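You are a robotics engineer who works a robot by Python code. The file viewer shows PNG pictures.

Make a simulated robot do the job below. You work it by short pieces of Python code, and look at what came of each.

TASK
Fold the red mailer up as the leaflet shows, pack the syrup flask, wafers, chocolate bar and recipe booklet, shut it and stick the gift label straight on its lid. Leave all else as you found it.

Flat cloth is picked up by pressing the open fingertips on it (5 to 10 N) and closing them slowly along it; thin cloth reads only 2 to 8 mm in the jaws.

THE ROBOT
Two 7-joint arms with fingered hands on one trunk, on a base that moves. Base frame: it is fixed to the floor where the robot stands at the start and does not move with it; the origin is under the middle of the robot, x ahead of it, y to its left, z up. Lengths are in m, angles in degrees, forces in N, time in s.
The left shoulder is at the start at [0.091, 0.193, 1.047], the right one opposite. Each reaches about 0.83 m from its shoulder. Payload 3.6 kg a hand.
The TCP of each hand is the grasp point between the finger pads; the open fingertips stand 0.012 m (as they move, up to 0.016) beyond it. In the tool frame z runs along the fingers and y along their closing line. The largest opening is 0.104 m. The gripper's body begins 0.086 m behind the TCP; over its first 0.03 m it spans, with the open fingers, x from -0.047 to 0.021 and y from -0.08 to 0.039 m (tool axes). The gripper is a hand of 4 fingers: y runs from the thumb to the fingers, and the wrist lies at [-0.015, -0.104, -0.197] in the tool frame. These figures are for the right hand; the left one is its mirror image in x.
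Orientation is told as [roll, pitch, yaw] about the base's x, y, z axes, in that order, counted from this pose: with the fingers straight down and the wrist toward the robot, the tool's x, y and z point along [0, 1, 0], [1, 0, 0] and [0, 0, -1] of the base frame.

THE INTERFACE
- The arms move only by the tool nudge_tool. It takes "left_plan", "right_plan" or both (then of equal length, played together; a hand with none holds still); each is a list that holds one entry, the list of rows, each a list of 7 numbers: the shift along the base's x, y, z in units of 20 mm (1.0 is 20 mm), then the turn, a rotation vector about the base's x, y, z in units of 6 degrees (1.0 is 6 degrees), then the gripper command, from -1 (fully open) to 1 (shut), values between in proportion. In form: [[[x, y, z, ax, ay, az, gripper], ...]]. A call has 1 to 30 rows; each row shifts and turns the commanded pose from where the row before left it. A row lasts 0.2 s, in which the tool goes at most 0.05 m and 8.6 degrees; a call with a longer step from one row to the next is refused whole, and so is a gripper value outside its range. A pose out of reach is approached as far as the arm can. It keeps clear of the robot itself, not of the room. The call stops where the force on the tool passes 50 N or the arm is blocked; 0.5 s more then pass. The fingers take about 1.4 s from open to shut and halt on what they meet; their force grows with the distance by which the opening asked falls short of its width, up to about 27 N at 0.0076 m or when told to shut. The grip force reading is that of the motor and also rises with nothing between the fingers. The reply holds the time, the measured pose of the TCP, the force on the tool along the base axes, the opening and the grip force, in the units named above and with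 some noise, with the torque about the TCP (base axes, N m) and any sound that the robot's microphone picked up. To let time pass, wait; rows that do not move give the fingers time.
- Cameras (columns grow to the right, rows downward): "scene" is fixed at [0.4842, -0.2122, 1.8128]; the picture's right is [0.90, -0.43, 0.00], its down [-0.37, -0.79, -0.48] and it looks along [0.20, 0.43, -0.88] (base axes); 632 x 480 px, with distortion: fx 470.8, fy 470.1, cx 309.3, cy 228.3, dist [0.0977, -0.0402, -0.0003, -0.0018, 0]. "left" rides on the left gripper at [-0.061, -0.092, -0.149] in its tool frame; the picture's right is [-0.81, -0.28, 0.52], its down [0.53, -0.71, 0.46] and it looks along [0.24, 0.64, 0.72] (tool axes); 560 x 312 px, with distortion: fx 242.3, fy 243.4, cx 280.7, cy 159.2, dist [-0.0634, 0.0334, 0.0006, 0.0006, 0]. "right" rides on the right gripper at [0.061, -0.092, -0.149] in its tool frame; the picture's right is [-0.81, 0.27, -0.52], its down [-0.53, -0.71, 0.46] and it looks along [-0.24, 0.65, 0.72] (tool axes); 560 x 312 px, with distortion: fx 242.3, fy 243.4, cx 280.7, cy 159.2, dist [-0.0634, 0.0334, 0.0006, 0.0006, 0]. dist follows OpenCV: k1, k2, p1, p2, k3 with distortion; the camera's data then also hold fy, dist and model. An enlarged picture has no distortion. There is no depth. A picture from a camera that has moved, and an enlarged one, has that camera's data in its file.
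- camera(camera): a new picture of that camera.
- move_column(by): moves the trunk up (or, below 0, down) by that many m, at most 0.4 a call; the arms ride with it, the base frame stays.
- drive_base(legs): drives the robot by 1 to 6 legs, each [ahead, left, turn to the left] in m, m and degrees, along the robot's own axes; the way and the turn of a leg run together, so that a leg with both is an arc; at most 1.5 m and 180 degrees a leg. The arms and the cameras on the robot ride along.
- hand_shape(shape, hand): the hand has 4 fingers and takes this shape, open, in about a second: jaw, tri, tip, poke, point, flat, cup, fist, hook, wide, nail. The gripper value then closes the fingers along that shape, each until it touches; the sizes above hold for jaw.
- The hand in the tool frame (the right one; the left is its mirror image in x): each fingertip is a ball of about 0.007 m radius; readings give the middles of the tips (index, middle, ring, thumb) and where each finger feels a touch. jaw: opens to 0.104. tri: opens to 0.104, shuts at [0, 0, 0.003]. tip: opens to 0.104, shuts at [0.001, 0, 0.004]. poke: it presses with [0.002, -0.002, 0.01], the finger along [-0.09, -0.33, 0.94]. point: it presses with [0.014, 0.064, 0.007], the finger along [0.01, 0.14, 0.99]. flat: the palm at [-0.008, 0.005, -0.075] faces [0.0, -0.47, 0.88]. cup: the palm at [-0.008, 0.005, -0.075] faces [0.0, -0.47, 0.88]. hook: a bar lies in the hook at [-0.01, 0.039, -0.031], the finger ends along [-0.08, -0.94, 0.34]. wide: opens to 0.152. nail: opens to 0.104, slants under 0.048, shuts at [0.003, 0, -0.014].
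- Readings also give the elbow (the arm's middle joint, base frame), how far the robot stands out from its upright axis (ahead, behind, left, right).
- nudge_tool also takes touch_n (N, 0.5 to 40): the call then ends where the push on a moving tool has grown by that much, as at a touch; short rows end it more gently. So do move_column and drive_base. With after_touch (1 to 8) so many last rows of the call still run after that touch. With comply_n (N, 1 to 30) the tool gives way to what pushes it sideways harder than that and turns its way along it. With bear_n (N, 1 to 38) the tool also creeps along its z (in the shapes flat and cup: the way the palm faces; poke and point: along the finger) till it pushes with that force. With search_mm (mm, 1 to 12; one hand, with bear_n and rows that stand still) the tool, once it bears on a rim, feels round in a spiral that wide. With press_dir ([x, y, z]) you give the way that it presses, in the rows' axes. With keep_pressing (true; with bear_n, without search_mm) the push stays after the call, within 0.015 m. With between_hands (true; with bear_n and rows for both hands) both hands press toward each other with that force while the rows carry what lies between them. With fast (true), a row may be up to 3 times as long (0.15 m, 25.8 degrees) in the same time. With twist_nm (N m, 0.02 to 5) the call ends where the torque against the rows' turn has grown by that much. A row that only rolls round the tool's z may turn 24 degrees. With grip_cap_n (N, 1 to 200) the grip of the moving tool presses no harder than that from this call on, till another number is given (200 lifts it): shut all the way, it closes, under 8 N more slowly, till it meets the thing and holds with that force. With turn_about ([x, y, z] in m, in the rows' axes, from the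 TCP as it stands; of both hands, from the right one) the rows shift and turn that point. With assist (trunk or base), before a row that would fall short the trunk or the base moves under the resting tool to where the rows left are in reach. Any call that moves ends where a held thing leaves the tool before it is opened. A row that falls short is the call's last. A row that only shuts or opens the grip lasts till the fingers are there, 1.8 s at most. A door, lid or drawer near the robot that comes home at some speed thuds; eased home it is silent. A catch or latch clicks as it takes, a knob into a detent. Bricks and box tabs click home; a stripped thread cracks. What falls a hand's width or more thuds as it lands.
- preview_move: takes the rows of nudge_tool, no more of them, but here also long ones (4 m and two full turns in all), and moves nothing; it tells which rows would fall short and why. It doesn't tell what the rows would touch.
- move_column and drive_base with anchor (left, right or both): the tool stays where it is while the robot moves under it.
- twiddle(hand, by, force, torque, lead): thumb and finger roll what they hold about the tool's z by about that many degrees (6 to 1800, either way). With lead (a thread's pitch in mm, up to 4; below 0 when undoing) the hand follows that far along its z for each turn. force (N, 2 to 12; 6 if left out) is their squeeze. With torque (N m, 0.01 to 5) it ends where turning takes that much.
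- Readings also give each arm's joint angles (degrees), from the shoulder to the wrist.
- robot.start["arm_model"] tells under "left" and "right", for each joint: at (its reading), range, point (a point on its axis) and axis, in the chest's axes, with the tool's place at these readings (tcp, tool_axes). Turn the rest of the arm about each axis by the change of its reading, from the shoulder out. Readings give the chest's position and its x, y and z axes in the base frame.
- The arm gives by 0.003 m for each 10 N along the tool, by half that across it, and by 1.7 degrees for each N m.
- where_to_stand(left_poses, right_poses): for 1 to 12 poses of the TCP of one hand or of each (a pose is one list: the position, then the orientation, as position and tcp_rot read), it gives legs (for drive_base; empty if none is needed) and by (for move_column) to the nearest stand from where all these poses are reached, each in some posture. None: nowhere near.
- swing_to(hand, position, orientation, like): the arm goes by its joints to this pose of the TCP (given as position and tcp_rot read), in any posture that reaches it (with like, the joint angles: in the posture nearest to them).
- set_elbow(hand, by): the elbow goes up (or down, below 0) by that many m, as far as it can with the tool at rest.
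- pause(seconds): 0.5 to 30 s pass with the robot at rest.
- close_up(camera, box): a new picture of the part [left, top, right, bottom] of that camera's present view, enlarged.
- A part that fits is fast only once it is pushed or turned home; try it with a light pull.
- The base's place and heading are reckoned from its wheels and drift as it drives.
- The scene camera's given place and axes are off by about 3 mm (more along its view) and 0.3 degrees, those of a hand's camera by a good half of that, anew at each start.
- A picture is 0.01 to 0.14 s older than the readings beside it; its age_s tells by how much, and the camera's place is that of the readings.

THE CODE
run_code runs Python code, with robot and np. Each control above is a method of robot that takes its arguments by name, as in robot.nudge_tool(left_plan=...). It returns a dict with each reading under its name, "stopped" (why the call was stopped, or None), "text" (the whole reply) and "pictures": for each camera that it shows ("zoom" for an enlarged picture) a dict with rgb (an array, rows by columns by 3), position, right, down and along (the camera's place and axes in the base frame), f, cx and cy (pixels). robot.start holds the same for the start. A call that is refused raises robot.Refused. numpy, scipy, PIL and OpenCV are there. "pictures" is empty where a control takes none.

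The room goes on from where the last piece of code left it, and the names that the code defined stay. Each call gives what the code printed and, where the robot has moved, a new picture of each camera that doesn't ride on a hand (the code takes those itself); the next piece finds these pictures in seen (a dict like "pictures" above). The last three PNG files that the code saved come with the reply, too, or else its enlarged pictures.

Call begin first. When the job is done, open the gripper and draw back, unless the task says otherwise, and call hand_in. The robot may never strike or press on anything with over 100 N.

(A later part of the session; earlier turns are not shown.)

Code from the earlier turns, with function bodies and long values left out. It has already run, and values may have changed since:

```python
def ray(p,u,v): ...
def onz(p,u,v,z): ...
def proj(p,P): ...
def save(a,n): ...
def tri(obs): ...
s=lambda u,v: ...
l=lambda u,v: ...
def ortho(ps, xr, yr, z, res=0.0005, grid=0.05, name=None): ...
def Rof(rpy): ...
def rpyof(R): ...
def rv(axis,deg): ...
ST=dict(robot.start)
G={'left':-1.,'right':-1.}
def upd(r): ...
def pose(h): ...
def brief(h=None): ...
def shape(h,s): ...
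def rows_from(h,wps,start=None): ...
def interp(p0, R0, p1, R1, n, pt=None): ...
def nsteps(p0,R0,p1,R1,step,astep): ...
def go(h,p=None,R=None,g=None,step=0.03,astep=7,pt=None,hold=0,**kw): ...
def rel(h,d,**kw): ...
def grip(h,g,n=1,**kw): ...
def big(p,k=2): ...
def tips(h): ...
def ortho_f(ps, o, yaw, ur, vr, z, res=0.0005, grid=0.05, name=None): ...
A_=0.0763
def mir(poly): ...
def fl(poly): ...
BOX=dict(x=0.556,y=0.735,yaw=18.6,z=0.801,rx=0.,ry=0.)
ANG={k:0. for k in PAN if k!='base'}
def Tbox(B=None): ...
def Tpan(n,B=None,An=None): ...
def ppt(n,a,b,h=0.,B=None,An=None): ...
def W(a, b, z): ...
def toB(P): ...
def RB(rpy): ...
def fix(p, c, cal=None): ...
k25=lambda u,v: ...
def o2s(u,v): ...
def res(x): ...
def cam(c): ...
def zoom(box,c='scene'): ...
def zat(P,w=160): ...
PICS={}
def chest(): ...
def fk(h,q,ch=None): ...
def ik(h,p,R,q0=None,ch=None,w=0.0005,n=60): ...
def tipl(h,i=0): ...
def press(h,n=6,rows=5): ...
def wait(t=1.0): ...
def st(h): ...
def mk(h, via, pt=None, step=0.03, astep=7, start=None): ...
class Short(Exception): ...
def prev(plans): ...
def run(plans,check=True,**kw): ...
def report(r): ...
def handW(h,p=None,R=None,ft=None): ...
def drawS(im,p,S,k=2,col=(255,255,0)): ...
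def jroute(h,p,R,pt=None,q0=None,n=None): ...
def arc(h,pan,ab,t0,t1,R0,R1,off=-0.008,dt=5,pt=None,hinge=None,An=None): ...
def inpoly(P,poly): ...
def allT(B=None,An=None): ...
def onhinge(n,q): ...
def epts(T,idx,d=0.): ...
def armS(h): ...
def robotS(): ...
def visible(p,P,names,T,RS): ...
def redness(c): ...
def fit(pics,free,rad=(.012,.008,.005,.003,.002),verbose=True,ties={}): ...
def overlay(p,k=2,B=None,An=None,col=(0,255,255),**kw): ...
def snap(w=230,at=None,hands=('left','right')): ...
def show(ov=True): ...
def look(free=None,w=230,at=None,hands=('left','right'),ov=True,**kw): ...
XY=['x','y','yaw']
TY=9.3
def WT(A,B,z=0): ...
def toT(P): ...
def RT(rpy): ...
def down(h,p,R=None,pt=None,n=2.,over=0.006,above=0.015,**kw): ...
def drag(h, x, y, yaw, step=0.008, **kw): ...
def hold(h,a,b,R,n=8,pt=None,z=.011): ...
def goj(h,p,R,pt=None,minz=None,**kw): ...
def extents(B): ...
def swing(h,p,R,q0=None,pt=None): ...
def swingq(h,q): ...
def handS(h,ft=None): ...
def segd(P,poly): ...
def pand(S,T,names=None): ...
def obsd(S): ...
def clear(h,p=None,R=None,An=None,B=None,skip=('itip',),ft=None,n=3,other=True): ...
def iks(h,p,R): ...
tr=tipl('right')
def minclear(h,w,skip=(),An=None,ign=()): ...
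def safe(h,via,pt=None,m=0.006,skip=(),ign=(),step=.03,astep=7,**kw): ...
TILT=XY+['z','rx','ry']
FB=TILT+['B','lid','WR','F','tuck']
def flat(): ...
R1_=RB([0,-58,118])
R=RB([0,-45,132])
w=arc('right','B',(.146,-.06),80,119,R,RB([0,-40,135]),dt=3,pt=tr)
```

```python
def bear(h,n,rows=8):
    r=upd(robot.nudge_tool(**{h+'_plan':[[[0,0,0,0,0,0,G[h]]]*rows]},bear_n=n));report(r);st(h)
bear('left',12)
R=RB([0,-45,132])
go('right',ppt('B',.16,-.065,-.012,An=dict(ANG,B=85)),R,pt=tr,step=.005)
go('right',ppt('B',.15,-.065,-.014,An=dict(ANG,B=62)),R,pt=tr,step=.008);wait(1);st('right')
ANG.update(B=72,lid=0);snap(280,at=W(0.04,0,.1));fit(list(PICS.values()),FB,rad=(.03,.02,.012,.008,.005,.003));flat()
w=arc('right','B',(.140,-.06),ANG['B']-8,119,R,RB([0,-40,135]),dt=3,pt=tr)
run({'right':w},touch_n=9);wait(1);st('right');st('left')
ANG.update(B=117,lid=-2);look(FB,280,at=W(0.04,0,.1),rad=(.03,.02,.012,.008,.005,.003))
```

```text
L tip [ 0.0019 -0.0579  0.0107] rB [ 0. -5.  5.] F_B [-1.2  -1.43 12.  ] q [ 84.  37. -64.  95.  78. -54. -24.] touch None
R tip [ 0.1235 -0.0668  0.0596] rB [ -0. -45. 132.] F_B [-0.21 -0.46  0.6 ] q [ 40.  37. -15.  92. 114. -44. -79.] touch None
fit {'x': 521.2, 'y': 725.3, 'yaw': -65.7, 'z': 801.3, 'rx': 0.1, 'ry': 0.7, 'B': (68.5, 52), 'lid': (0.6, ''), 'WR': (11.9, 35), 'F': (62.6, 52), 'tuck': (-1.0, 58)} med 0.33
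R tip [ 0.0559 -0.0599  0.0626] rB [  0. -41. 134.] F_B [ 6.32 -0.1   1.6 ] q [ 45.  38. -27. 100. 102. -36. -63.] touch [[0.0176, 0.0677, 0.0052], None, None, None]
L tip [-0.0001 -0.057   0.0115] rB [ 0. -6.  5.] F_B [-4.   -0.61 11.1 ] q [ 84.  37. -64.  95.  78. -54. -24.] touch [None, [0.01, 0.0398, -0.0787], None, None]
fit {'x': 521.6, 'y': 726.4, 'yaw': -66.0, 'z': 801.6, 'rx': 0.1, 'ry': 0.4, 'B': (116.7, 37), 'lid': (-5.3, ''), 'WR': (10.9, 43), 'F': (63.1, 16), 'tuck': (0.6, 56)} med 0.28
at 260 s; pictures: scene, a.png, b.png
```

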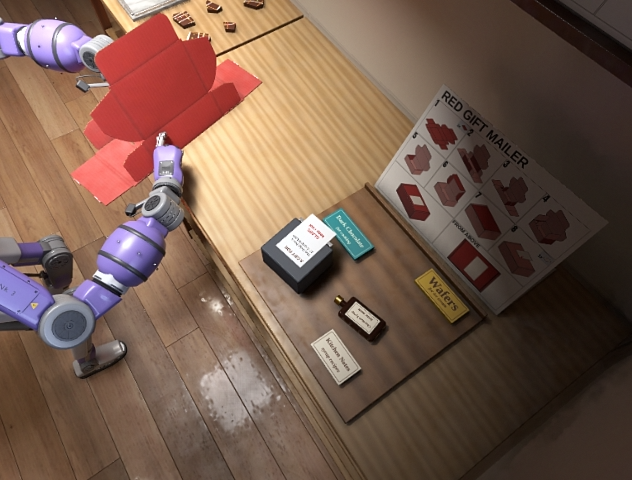

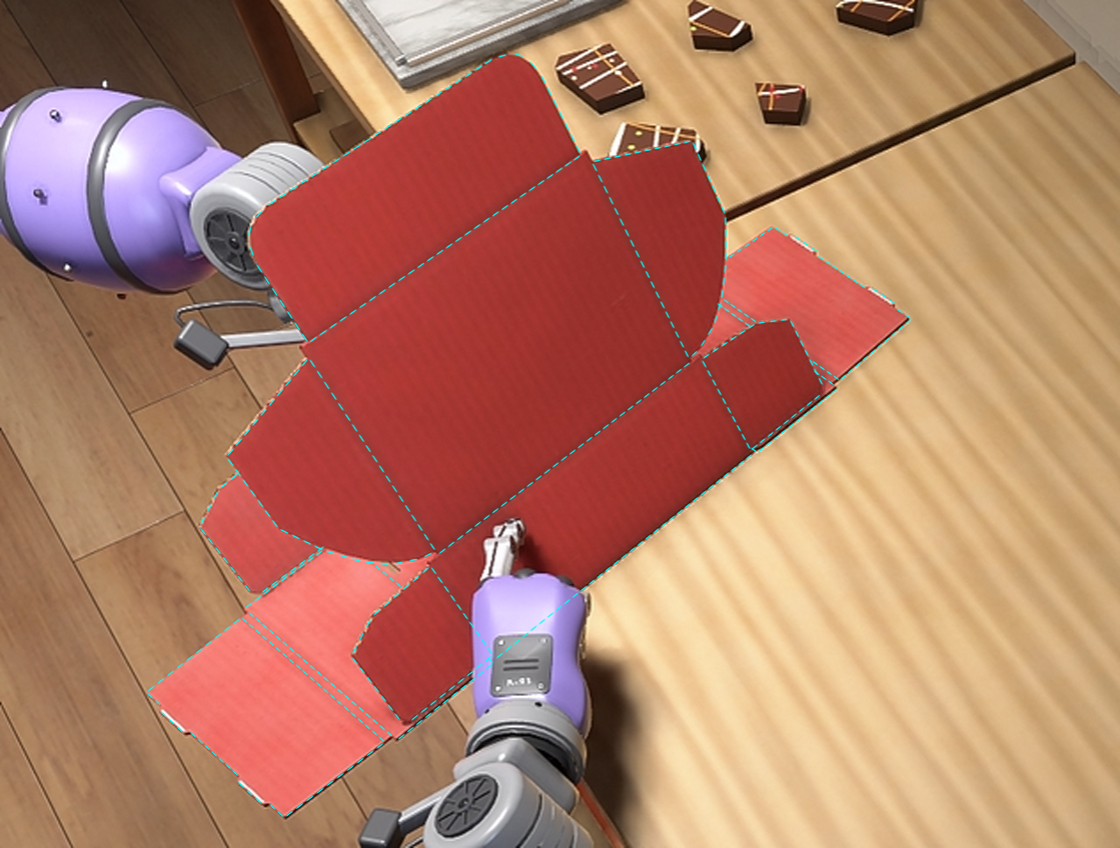

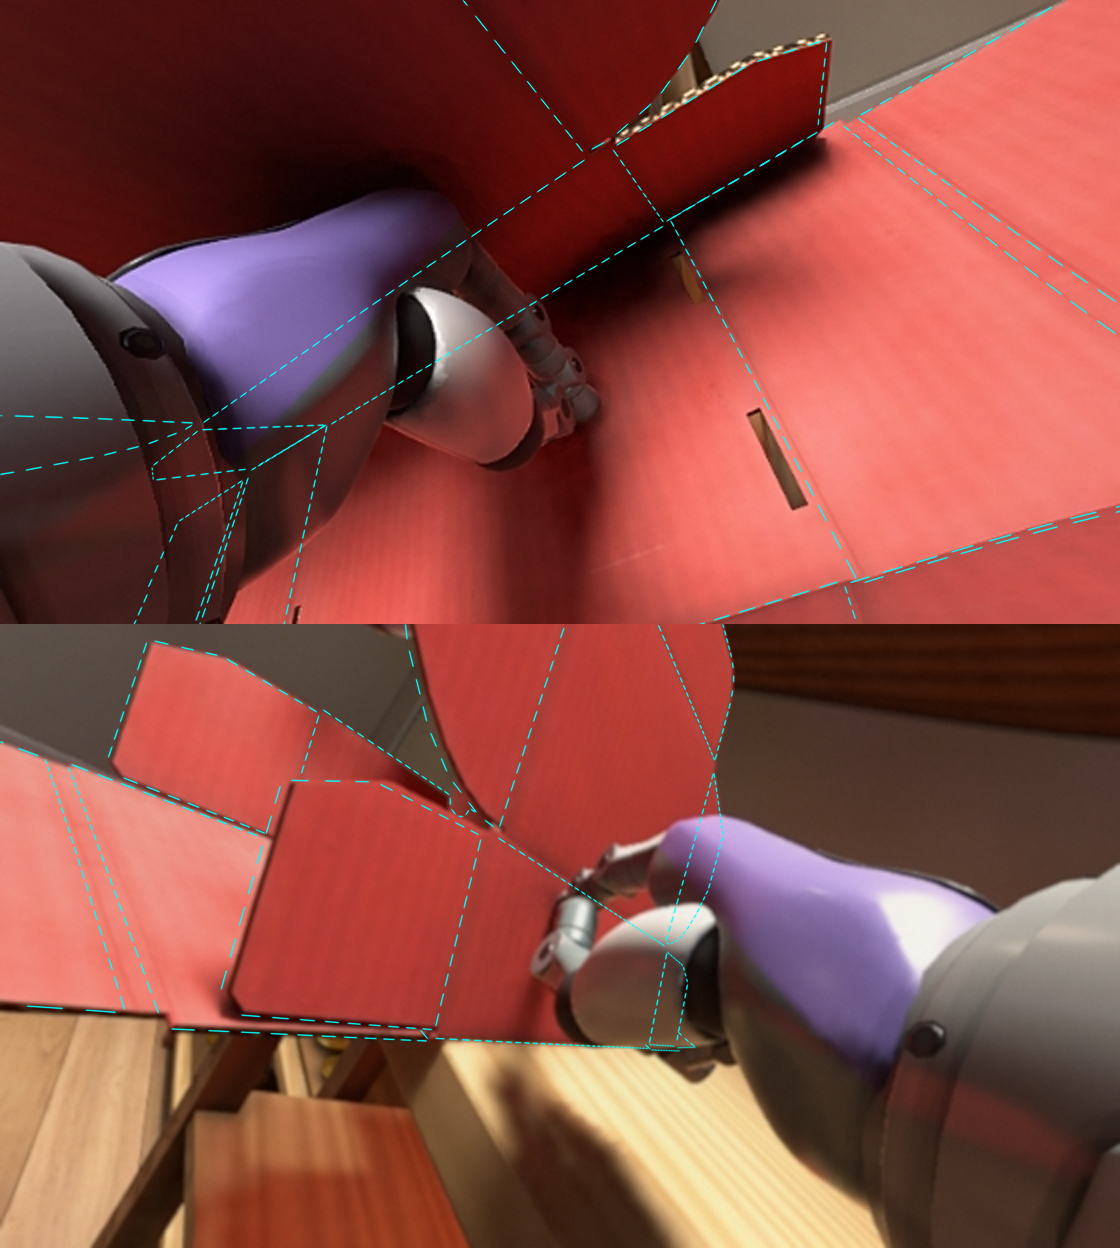

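```python
flat();R=pose('right')[1]
run({'right':arc('right','B',(.140,-.06),117,72,R,RB([0,-45,132]),dt=5,pt=tr,off=-.011)});wait(1)
ANG.update(B=84,lid=0);snap(280,at=W(0.04,0,.1));fit(list(PICS.values()),FB,rad=(.03,.02,.012,.008,.005,.003));flat()
rel('left',[0,0,.012],step=.004)
print(clear('left',W(-.02,-.05,.0115)-RB([0,-5,5])@[0,0,.003],RB([0,-5,5]),skip=('itip','mtip','rtip','ttip','i','m','r')))
pt0=np.array([0,0,.003])
down('left',W(-.02,-.05,.0115),RB([0,-5,5]),pt=pt0,above=.01);bear('left',12)
tgt=116.7+(90-ANG['B'])/0.85;print(tgt)
w=arc('right','B',(.140,-.06),ANG['B']-8,tgt+1,pose('right')[1],RB([0,-40,135]),dt=3,pt=tr)
run({'right':w},touch_n=10);wait(1);st('right');st('left')
ANG.update(B=tgt,lid=-2);snap(280,at=W(0.04,0,.1));fit(list(PICS.values()),FB,rad=(.03,.02,.012,.008,.005,.003));flat()
run({'right':arc('right','B',(.140,-.06),tgt,72,pose('right')[1],RB([0,-45,132]),dt=5,pt=tr,off=-.011)});wait(1)
ANG.update(B=89,lid=0);look(FB,280,at=W(0.04,0,.1),rad=(.03,.02,.012,.008,.005,.003))
```

```text
fit {'x': 521.4, 'y': 725.6, 'yaw': -65.9, 'z': 801.8, 'rx': -0.0, 'ry': 0.7, 'B': (81.7, 50), 'lid': (-1.0, ''), 'WR': (10.6, 39), 'F': (63.0, 30), 'tuck': (-1.4, 58)} med 0.32
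base/th:30 table/th:32 F/th:34
STOPPED: stopped in row 7 (left hand): the force on the tool changed by as much as was asked; the commanded p
L tip [-0.0192 -0.053   0.0096] rB [ 0. -5.  5.] F_B [-1.21  0.98 10.3 ] q [ 83.  39. -63.  96.  79. -55. -26.] touch None
126.51575286982404
R tip [ 0.0474 -0.0618  0.0585] rB [  1. -41. 134.] F_B [6.62 1.09 3.2 ] q [ 44.  37. -27. 100. 100. -36. -62.] touch [[0.0182, 0.0686, 0.0044], None, None, None]
L tip [-0.0192 -0.053   0.0094] rB [ 0. -6.  5.] F_B [-1.54  0.47 10.3 ] q [ 83.  39. -63.  96.  79. -55. -26.] touch [None, [0.0099, 0.0399, -0.0787], None, None]
fit {'x': 521.4, 'y': 726.0, 'yaw': -66.1, 'z': 802.3, 'rx': 0.1, 'ry': 0.6, 'B': (126.0, 37), 'lid': (-7.8, ''), 'WR': (10.2, 45), 'F': (62.7, 26), 'tuck': (0.1, 57)} med 0.32
fit {'x': 521.4, 'y': 725.8, 'yaw': -66.0, 'z': 801.6, 'rx': 0.0, 'ry': 0.5, 'B': (94.2, 50), 'lid': (-2.0, ''), 'WR': (10.7, 35), 'F': (62.8, 25), 'tuck': (0.1, 55)} med 0.28
at 278 s; pictures: scene, a.png, b.png
```

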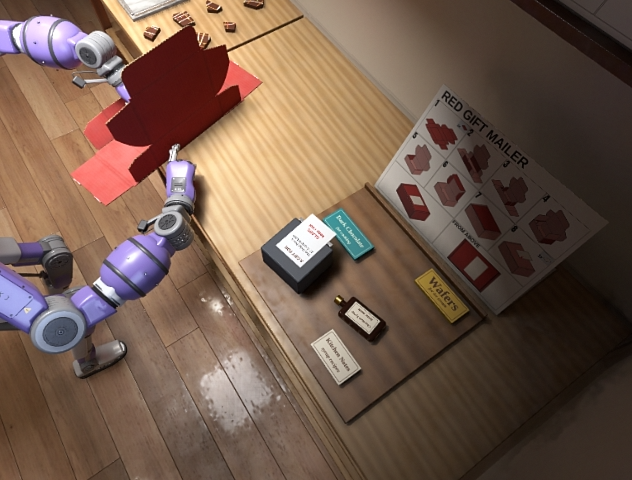

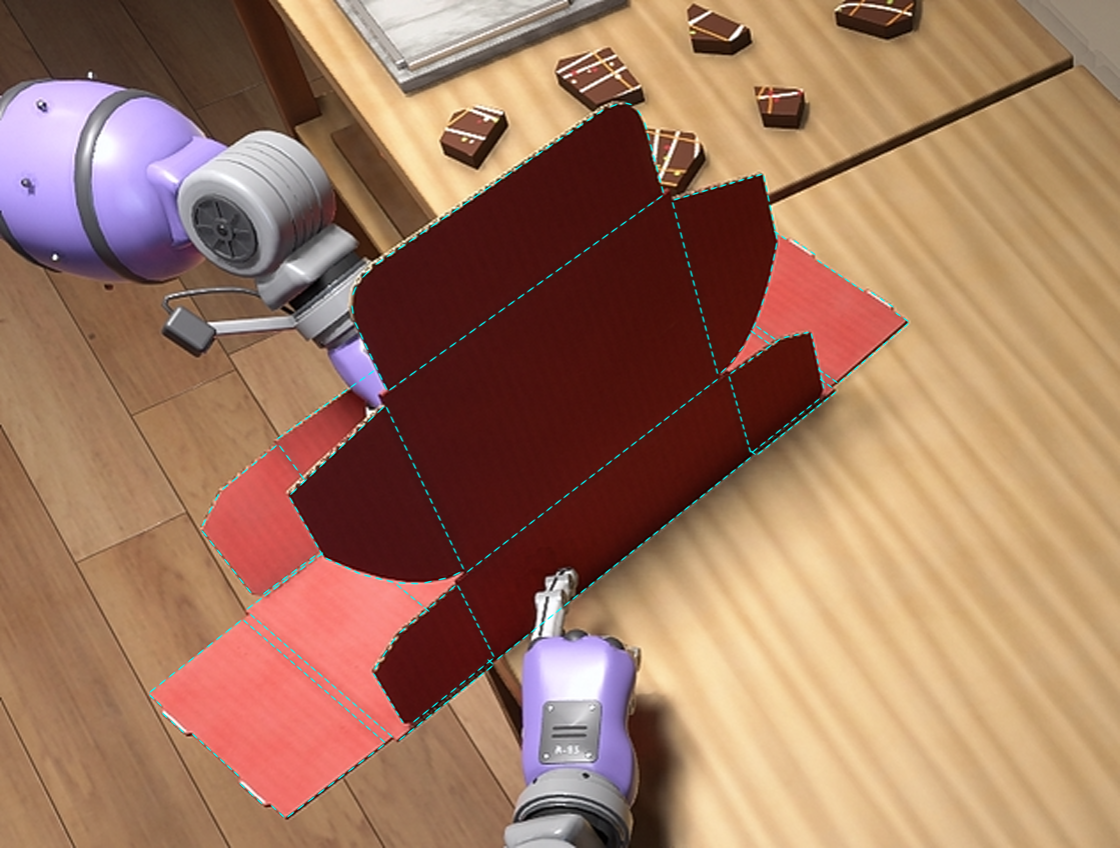

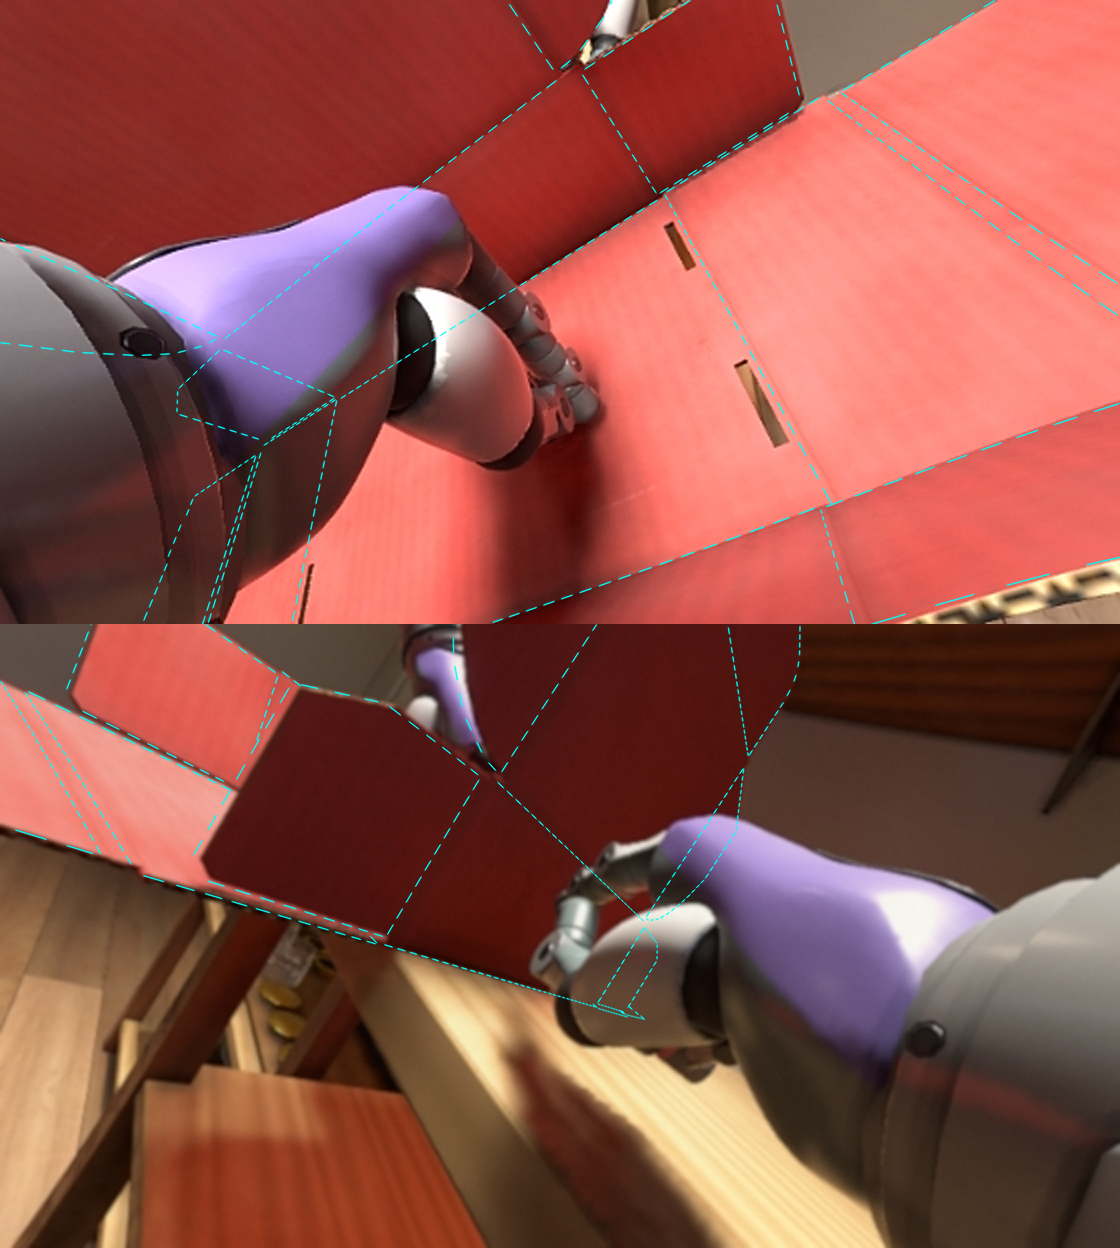

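```python
flat();ANG['B']=93.7
R=RB([0,-50,80])
safe('right',[(W(.12,-.12,.08),RB([0,-48,120])),(W(.115,-.225,.09),RB([0,-50,100])),(W(.045,-.225,.10),R),(W(.05,-.098,.11),R)],tr,step=.02);st('right')
def pushback(t):
    w=arc('right','lid',(.185,-.098),ANG['B']+6,t,R,R,hinge='B',off=.008,dt=2,pt=tr);print(minclear('right',w[-1:],('itip',),An=dict(ANG,B=t)))
    run({'right':w},touch_n=5);wait(1);st('right')
    b0=ANG['B'];ANG['B']=t;snap(280,at=W(0.04,0,.1));fit(list(PICS.values()),FB,rad=(.03,.02,.012,.008,.005,.003));flat()
    go('right',W(.05,-.098,.11),pt=tr,step=.006);wait(1)
    ANG['B']=b0-3;look(FB,280,at=W(0.04,0,.1),rad=(.03,.02,.012,.008,.005,.003));print(ANG['B']+BOX['ry']*-1);flat()
pushback(82)
```

```text
Traceback (most recent call last):
  File "code46", line 3, in <module>
    safe('right',[(W(.12,-.12,.08),RB([0,-48,120])),(W(.115,-.225,.09),RB([0,-50,100])),(W(.045,-.225,.10),R),(W(.05,-.098,.11),R)],tr,step=.02);st('right')
    ~~~~^^^^^^^^^^^^^^^^^^^^^^^^^^^^^^^^^^^^^^^^^^^^^^^^^^^^^^^^^^^^^^^^^^^^^^^^^^^^^^^^^^^^^^^^^^^^^^^^^^^^^^^^^^^^^^^^^^^^^^^^^^^^^^^^^^^^^^^^
  File "code38", line 12, in safe
    if c[0]<m: raise Short(f'clearance {c}')
               ^^^^^^^^^^^^^^^^^^^^^^^^^^^^^
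Short: clearance (-0.0021, 'WR', 'm', 50, 51)
at 278 s; pictures: none, as the robot has not moved
```

```python
for yb in(70,60,50):
  for pit in(-50,-35):
    R=RB([0,pit,yb])
    print(yb,pit,clear('right',W(.05,-.1,.115)-R@tr,R),'|',clear('right',W(.088,-.1,.11)-R@tr,R,An=dict(ANG,B=80)),iks('right',W(.05,-.1,.115)-R@tr,R))
```

```text
70 -50 WR/m:-2 BR/r:11 lid/i:22 | WR/m:3 BR/m:9 lid/i:15 ([-2, -22, -22, 128, -59, -15, 27], 4)
70 -35 WR/palm:-6 lid/i:19 BR/r:25 | WR/palm:-7 lid/i:13 BR/m:20 ([20, 0, -39, 136, -49, -67, 33], 0)
60 -50 WR/m:6 BR/r:14 lid/i:25 | WR/m:1 BR/m:8 lid/i:17 ([-11, -22, -20, 123, 35, 6, -80], 58)
60 -35 WR/palm:0 lid/i:22 BR/r:27 | WR/m:-5 lid/i:15 BR/m:20 ([24, -3, -46, 130, -63, -77, 42], 0)
50 -50 WR/r:12 BR/r:20 lid/i:28 | WR/m:4 BR/r:8 lid/i:19 ([17, -10, -44, 114, 86, 65, -115], 0)
50 -35 WR/r:8 lid/i:24 BR/r:33 | WR/m:2 lid/i:17 BR/r:22 ([28, -8, -50, 122, -72, -86, 49], 0)
at 278 s; pictures: none, as the robot has not moved
```

```python
R=RB([0,-48,68]);ab=(.2,-.148)
def pb(t): return ppt('WR',*ab,.008,An=dict(ANG,B=t))
safe('right',[(W(.12,-.12,.08),RB([0,-48,120])),(W(.115,-.225,.10),RB([0,-50,100])),(W(.04,-.225,.12),R),(pb(101),R)],tr,step=.02);st('right')
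def pushback(t):
    w=arc('right','WR',ab,99,t,R,R,hinge='B',off=.008,dt=2,pt=tr);print(minclear('right',w[-1:],('itip',),An=dict(ANG,B=t)))
    run({'right':w},touch_n=5);wait(1);st('right')
    b0=ANG['B'];ANG['B']=t+2;snap(280,at=W(0.04,0,.1));fit(list(PICS.values()),FB,rad=(.03,.02,.012,.008,.005,.003));flat()
    ANG['WR']=10;ANG['lid']=-1
    go('right',pb(101),pt=tr,step=.006);wait(1)
    ANG['B']=b0-3;look(FB,280,at=W(0.04,0,.1),rad=(.03,.02,.012,.008,.005,.003));print(ANG['B']+BOX['ry']*-1);flat()
pushback(80)
```

```text
Traceback (most recent call last):
  File "code48", line 3, in <module>
    safe('right',[(W(.12,-.12,.08),RB([0,-48,120])),(W(.115,-.225,.10),RB([0,-50,100])),(W(.04,-.225,.12),R),(pb(101),R)],tr,step=.02);st('right')
    ~~~~^^^^^^^^^^^^^^^^^^^^^^^^^^^^^^^^^^^^^^^^^^^^^^^^^^^^^^^^^^^^^^^^^^^^^^^^^^^^^^^^^^^^^^^^^^^^^^^^^^^^^^^^^^^^^^^^^^^^^^^^^^^^^^
  File "code38", line 13, in safe
    return run({h:mk(h,via,pt,step,astep)},**kw)
  File "code17", line 11, in run
    if bad: raise Short('preview: '+' | '.join(bad))
            ^^^^^^^^^^^^^^^^^^^^^^^^^^^^^^^^^^^^^^^^
Short: preview: right hand would fall short: row 13, 14 (row 13: joint 4 at its end (1 is at the shoulder); short by 0.017 m and 5.0 degrees; another posture of the arm reaches the last pose; with assist the robot looks for a place from which the rows are in reach)
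at 278 s; pictures: scene
```

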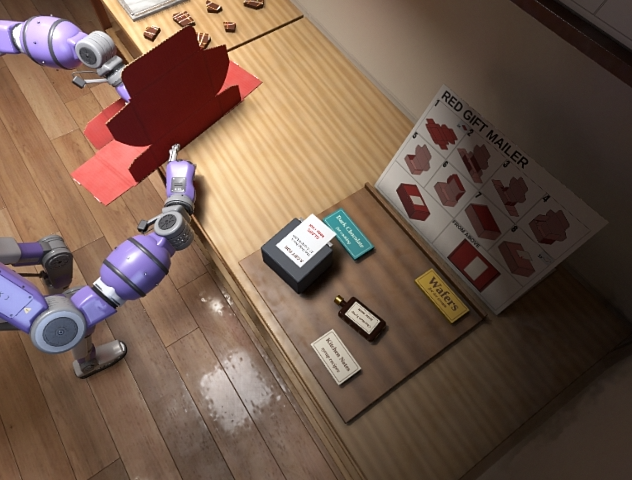

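```python
rel('left',[0,0,.012],step=.004)
Rh=RB([0,-10,0]);kn=np.array([.01,.040,-.0787])
down('left',W(.03,-.03,.0115),Rh,pt=pt0,above=.01);bear('left',8)
def knuckle_angle(pit):
    p,R=pose('left');c=p+R@pt0;R2=RB([0,pit,0]);k=toB(c+R2@(kn-pt0));return 90-np.degrees(np.arctan2(k[0]+.001-A_,k[2]))
print([(p,round(knuckle_angle(p),1)) for p in(-10,-5,0,5,10,15)])
def rock(pit):
    go('left',None,RB([0,pit,0]),pt=pt0,astep=2);wait(1);st('left')
    b0=ANG['B'];ANG['B']=min(b0,knuckle_angle(pit));snap(280,at=W(0.04,0,.1));fit(list(PICS.values()),FB,rad=(.03,.02,.012,.008,.005,.003));flat()
    go('left',None,RB([0,-10,0]),pt=pt0,astep=3);wait(1)
    ANG['B']=b0-3;ANG['lid']=-1;look(FB,280,at=W(0.04,0,.1),rad=(.03,.02,.012,.008,.005,.003));print(ANG['B']-BOX['ry']);flat()
rock(12)
```

```text
STOPPED: stopped in row 7 (left hand): the force on the tool changed by as much as was asked; the commanded p
L tip [ 0.0293 -0.0364  0.0102] rB [  0. -10.  -0.] F_B [-1.74 -0.21  7.6 ] q [ 84.  30. -61.  84.  86. -55. -39.] touch None
[(-10, np.float64(101.5)), (-5, np.float64(97.4)), (0, np.float64(93.2)), (5, np.float64(88.8)), (10, np.float64(84.2)), (15, np.float64(79.4))]
L tip [ 0.0326 -0.0365  0.0105] rB [-0. 12.  0.] F_B [ 1.97 -0.    8.8 ] q [ 95.  20. -70.  76.  76. -71. -26.] touch [None, [0.0106, 0.0409, -0.0649], None, None]
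fit {'x': 521.0, 'y': 726.7, 'yaw': -65.9, 'z': 801.3, 'rx': -0.1, 'ry': 0.5, 'B': (79.4, 49), 'lid': (-0.3, ''), 'WR': (10.5, 38), 'F': (64.2, 26), 'tuck': (-1.2, 59)} med 0.36
fit {'x': 521.2, 'y': 725.9, 'yaw': -65.9, 'z': 801.8, 'rx': -0.1, 'ry': 0.3, 'B': (79.9, 51), 'lid': (-1.0, ''), 'WR': (10.4, 39), 'F': (64.3, 17), 'tuck': (50.9, 11)} med 0.36
79.63425566693142
at 291 s; pictures: scene, a.png, b.png
```

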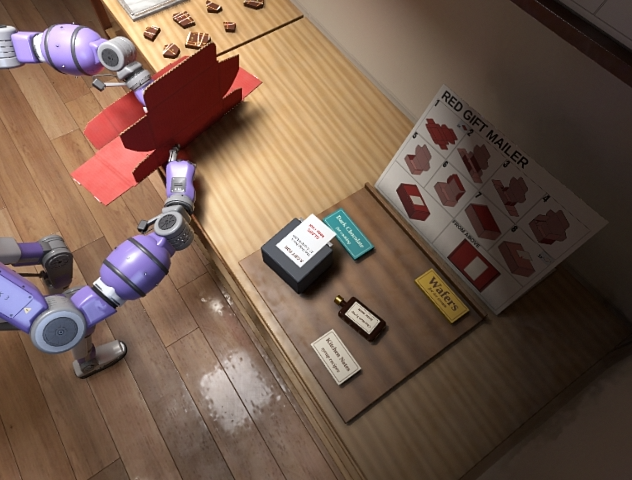

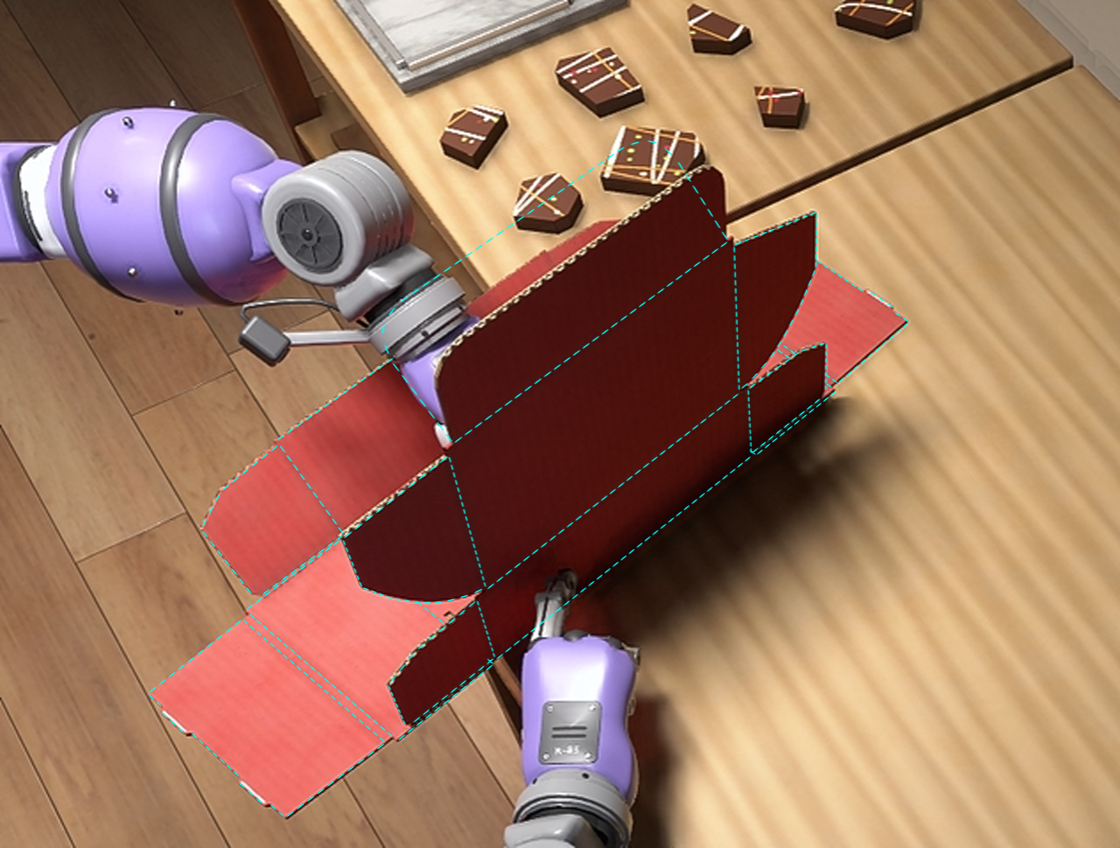

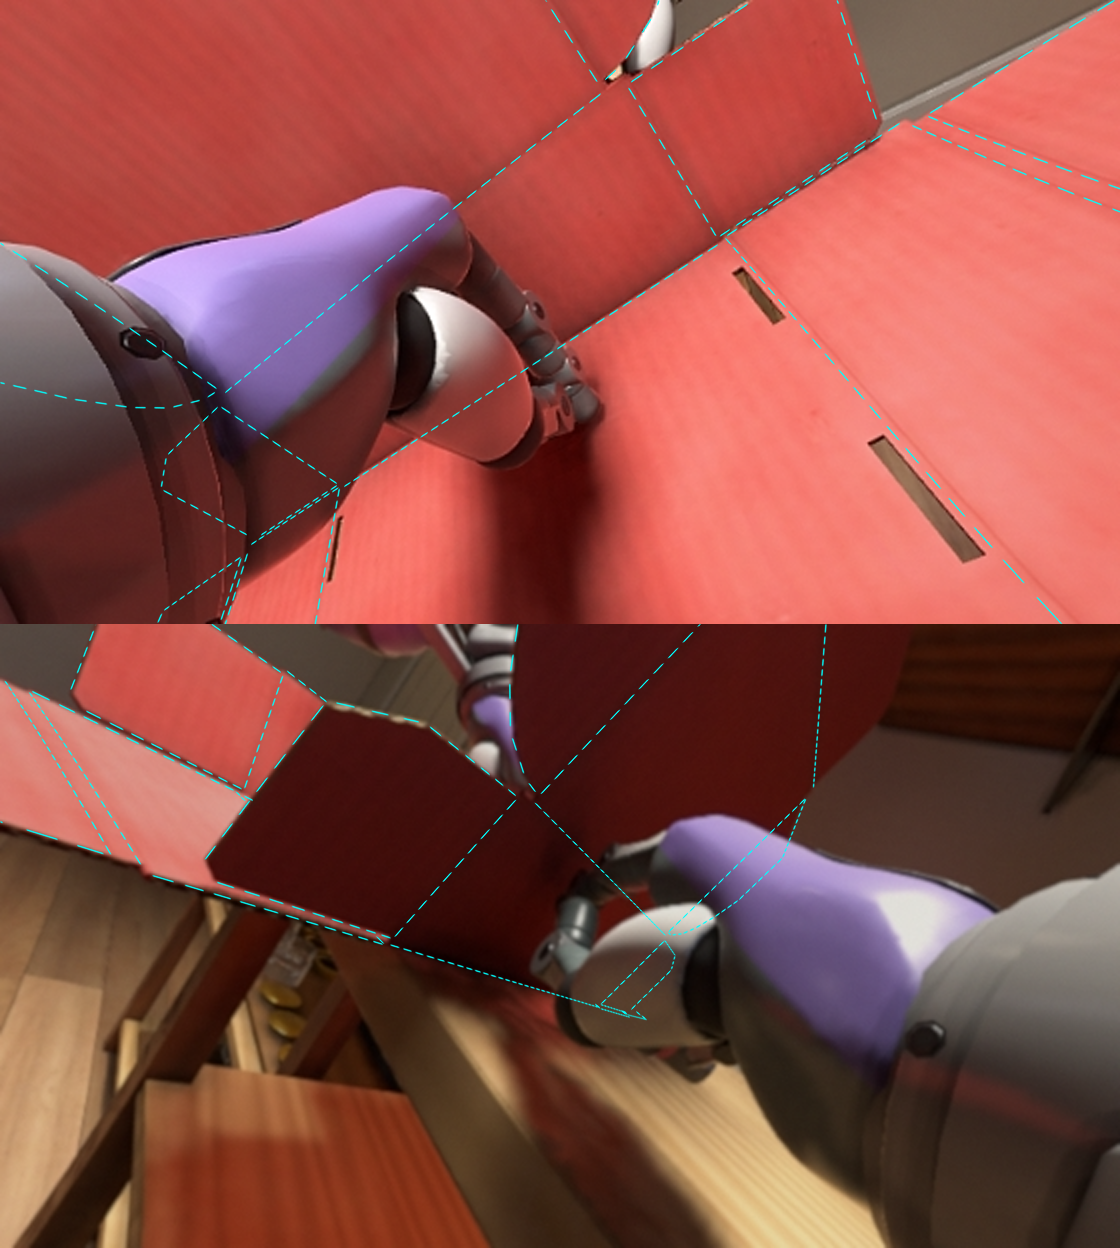

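```python
ANG['tuck']=0;R=pose('right')[1]
run({'right':arc('right','B',(.140,-.06),74,90.5,R,R,dt=2,pt=tr)},touch_n=6);wait(.5)
go('right',ppt('B',.14,-.06,-.03,An=dict(ANG,B=88)),pt=tr,step=.006);wait(1)
ANG['B']=89;look(FB,280,at=W(0.04,0,.1));flat()
```

```text
fit {'x': 521.6, 'y': 726.2, 'yaw': -65.8, 'z': 800.5, 'rx': 0.0, 'ry': 0.4, 'B': (93.8, 53), 'lid': (-2.0, ''), 'WR': (11.3, 40), 'F': (62.3, 15), 'tuck': (0.1, 56)} med 0.27
at 296 s; pictures: scene, a.png, b.png
```

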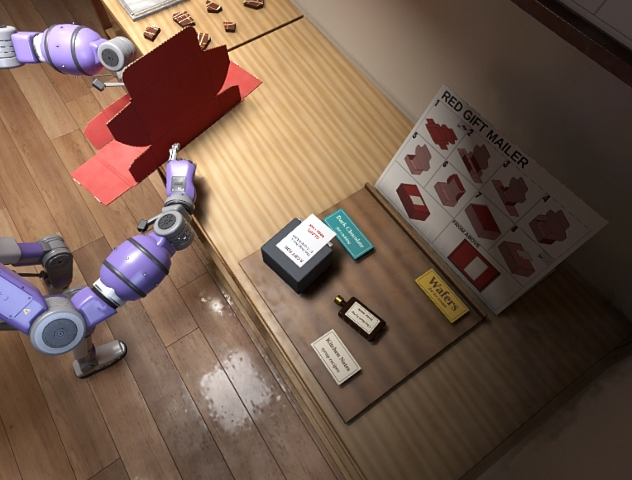

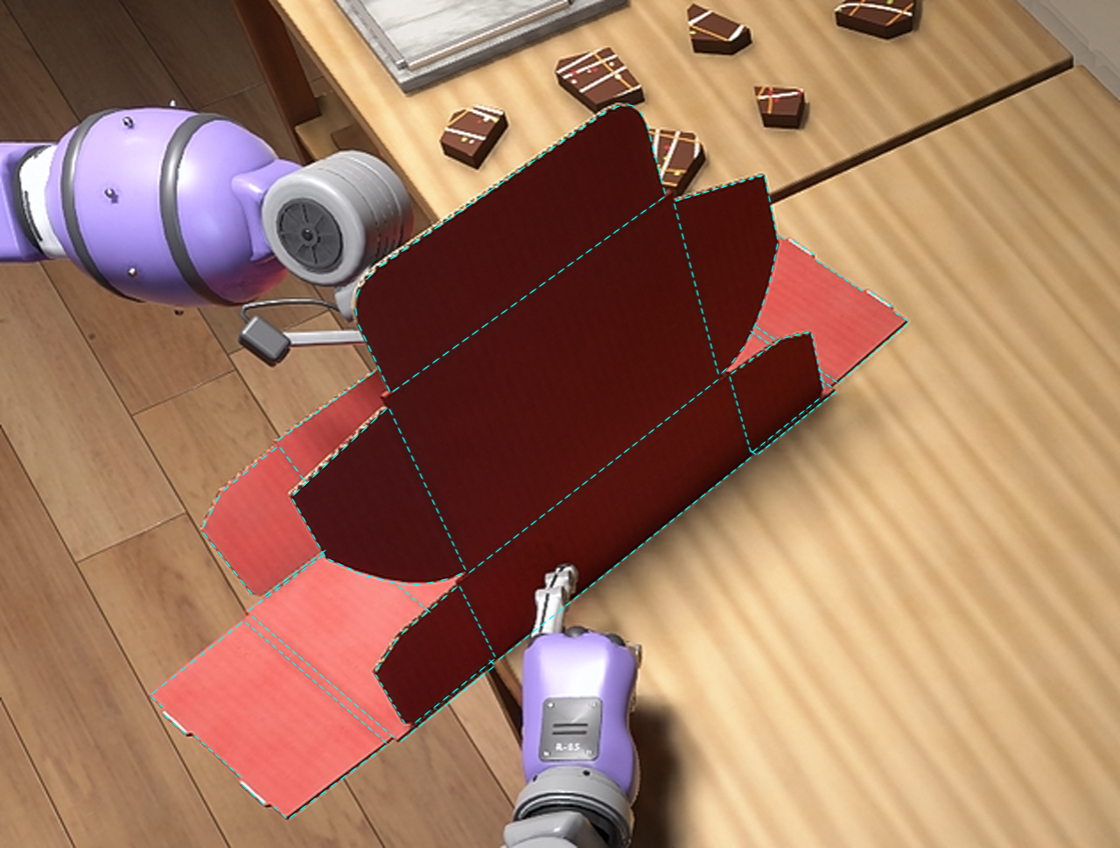

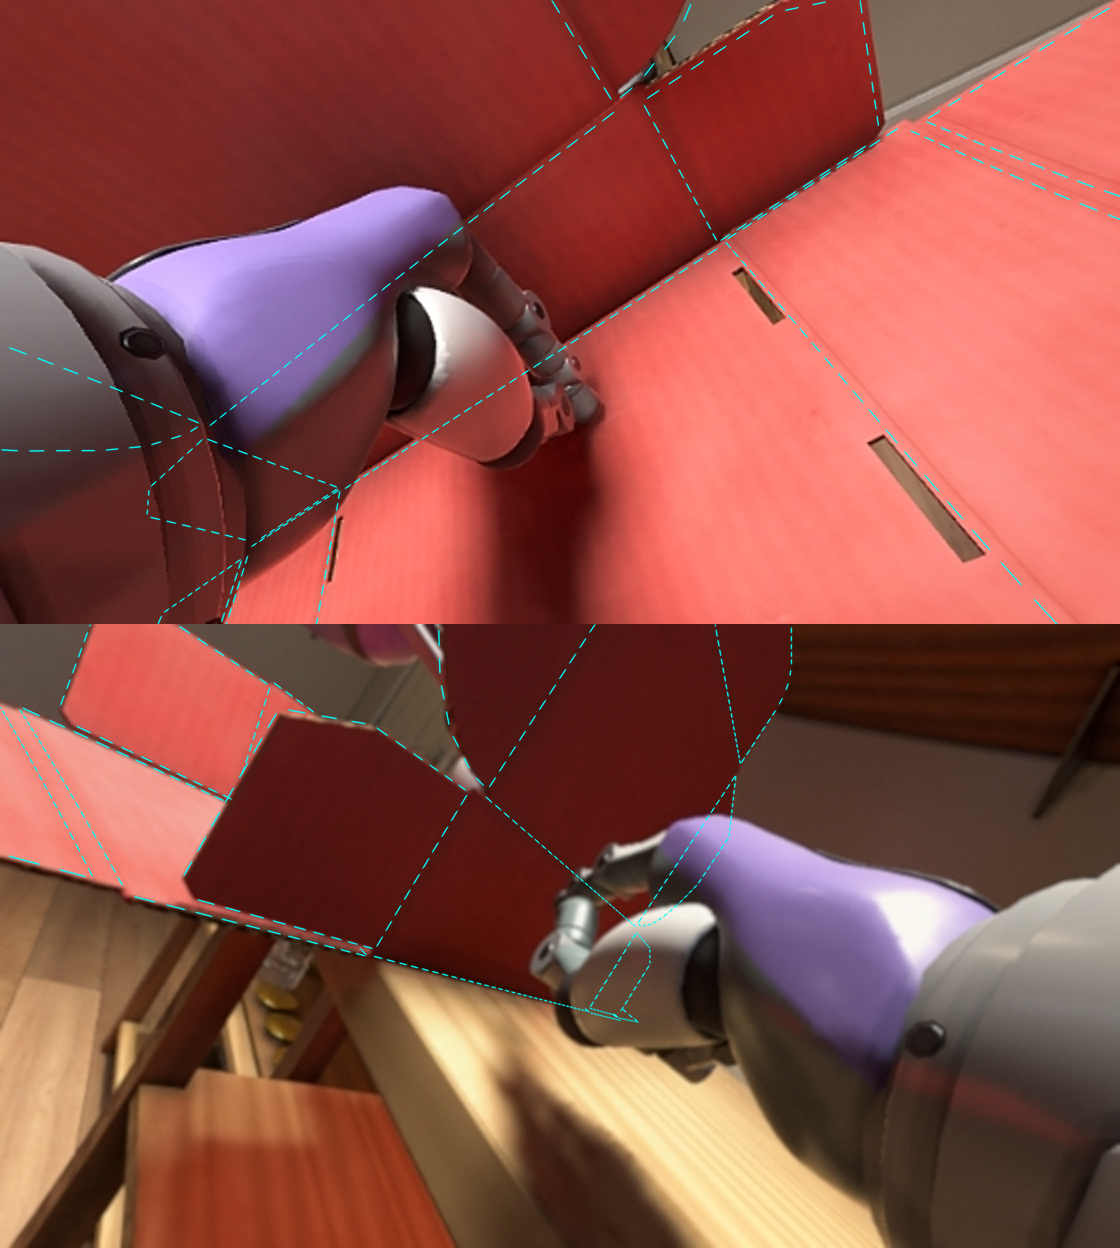

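```python
go('left',None,RB([0,1,0]),pt=pt0,astep=2);wait(.5);go('left',None,RB([0,-10,0]),pt=pt0,astep=3)
ANG['B']=90;snap(280,at=W(0.04,0,.1));fit(list(PICS.values()),FB);flat()
safe('right',[(W(.17,-.10,.09),None),(WT(.0,-.22,.10),RT([0,-35,50]))],tr)
rel('left',[0,0,.012],step=.004)
safe('left',[(W(-.0,-.02,.06),None),(W(-.04,0,.11),RB([0,-20,0]))],pt0);st('left')
look(FB+['SL','SR'],280,at=W(0.04,0,.1));flat()
```

```text
fit {'x': 521.4, 'y': 725.7, 'yaw': -65.7, 'z': 800.6, 'rx': 0.0, 'ry': 0.4, 'B': (91.8, 52), 'lid': (-2.2, ''), 'WR': (11.3, 40), 'F': (62.2, 16), 'tuck': (0.2, 57)} med 0.28
Traceback (most recent call last):
  File "code51", line 5, in <module>
    safe('left',[(W(-.0,-.02,.06),None),(W(-.04,0,.11),RB([0,-20,0]))],pt0);st('left')
    ~~~~^^^^^^^^^^^^^^^^^^^^^^^^^^^^^^^^^^^^^^^^^^^^^^^^^^^^^^^^^^^^^^^^^^^
  File "code38", line 12, in safe
    if c[0]<m: raise Short(f'clearance {c}')
               ^^^^^^^^^^^^^^^^^^^^^^^^^^^^^
Short: clearance (0.0052, 'B', 'm', 0, 16)
at 302 s; pictures: scene, 428_zoom.png
```

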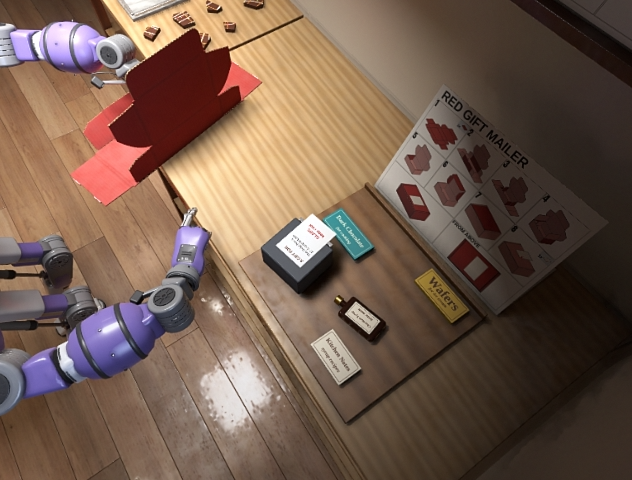

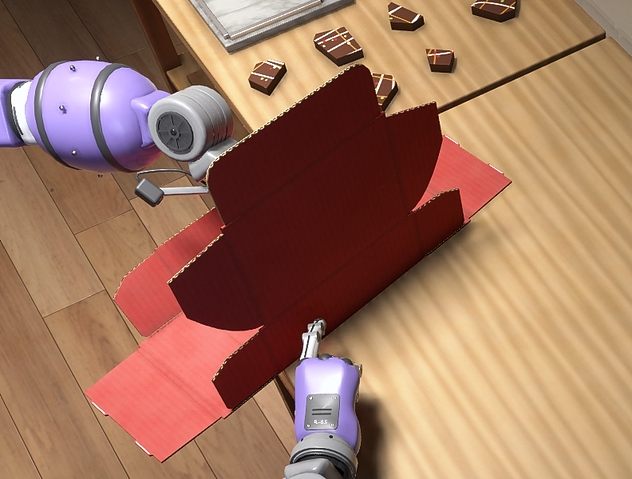

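```python
safe('left',[(W(.0,-.02,.05),None),(W(-.04,0,.11),RB([0,-18,0]))],pt0,m=.003);st('left')
grip('left',-0.05)
snap(280,at=W(0.04,0,.1));fit(list(PICS.values()),XY+['F','B'])
def pinchF(h,b,pit,r=.052,m=.003):
    Rg=RB([0,pit,0]);pg=ppt('F',-A_-r,b)
    safe(h,[(pg-Rg[:,2]*.055,Rg)],m=m)
    safe(h,[(pg,Rg)],step=.008,touch_n=3,m=m)
    grip(h,0.7);grip(h,1.0,grip_cap_n=18);brief(h)
pinchF('left',.035,-20)
rel('left',[0,0,.002],step=.002)
t=WT(.11,.04);print(extents(dict(BOX,x=t[0],y=t[1],yaw=TY-40)))
drag('left',t[0],t[1],TY-38,touch_n=6);st('left')
look(TILT+['F','B','lid'],280,at=W(0.04,0,.1),rad=(.03,.02,.012,.008,.005,.003));print(toT(W(0,0,0)),BOX['yaw']-TY)
```

```text
L tip [-0.0398 -0.0059  0.1095] rB [ -0. -18.  -0.] F_B [-0.54  1.23  0.2 ] q [ 86.  41. -50.  88. 101. -62. -46.] touch None
fit {'x': 521.0, 'y': 725.0, 'yaw': -65.8, 'F': (62.5, 60), 'B': (91.4, 89)} med 0.29
L p [0.5131, 0.8312, 0.8458] r [0.1, -19.9, -66.2] F [-0.9, -0.3, 0.3] T [0.01, -0.09, -0.07] w 0.0 gf 18.5 q [79.5, 41.3, -45.6, 72.7, 108.3, -65.0, -67.2]
(np.float64(0.297), np.float64(-0.199), np.float64(-0.121))
L tip [-0.0927  0.0297  0.048 ] rB [ -0. -20.  -0.] F_B [ 0.17  0.32 -0.2 ] q [ 66.  44. -49. 115.  38. -47.  21.] touch [[-0.0068, 0.0013, 0.0039], [0.0101, 0.001, 0.0043], [0.0261, -0.0021, -0.0001], [-0.0002, -0.002, 0.0021]]
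fit {'x': 558.7, 'y': 667.8, 'yaw': -22.0, 'z': 801.5, 'rx': -0.0, 'ry': -0.1, 'F': (64.9, 170), 'B': (88.1, 86), 'lid': (-0.7, '')} med 0.45
[0.1183 0.0493 0.    ] -31.331741474086282
at 317 s; pictures: scene, a.png, b.png
```

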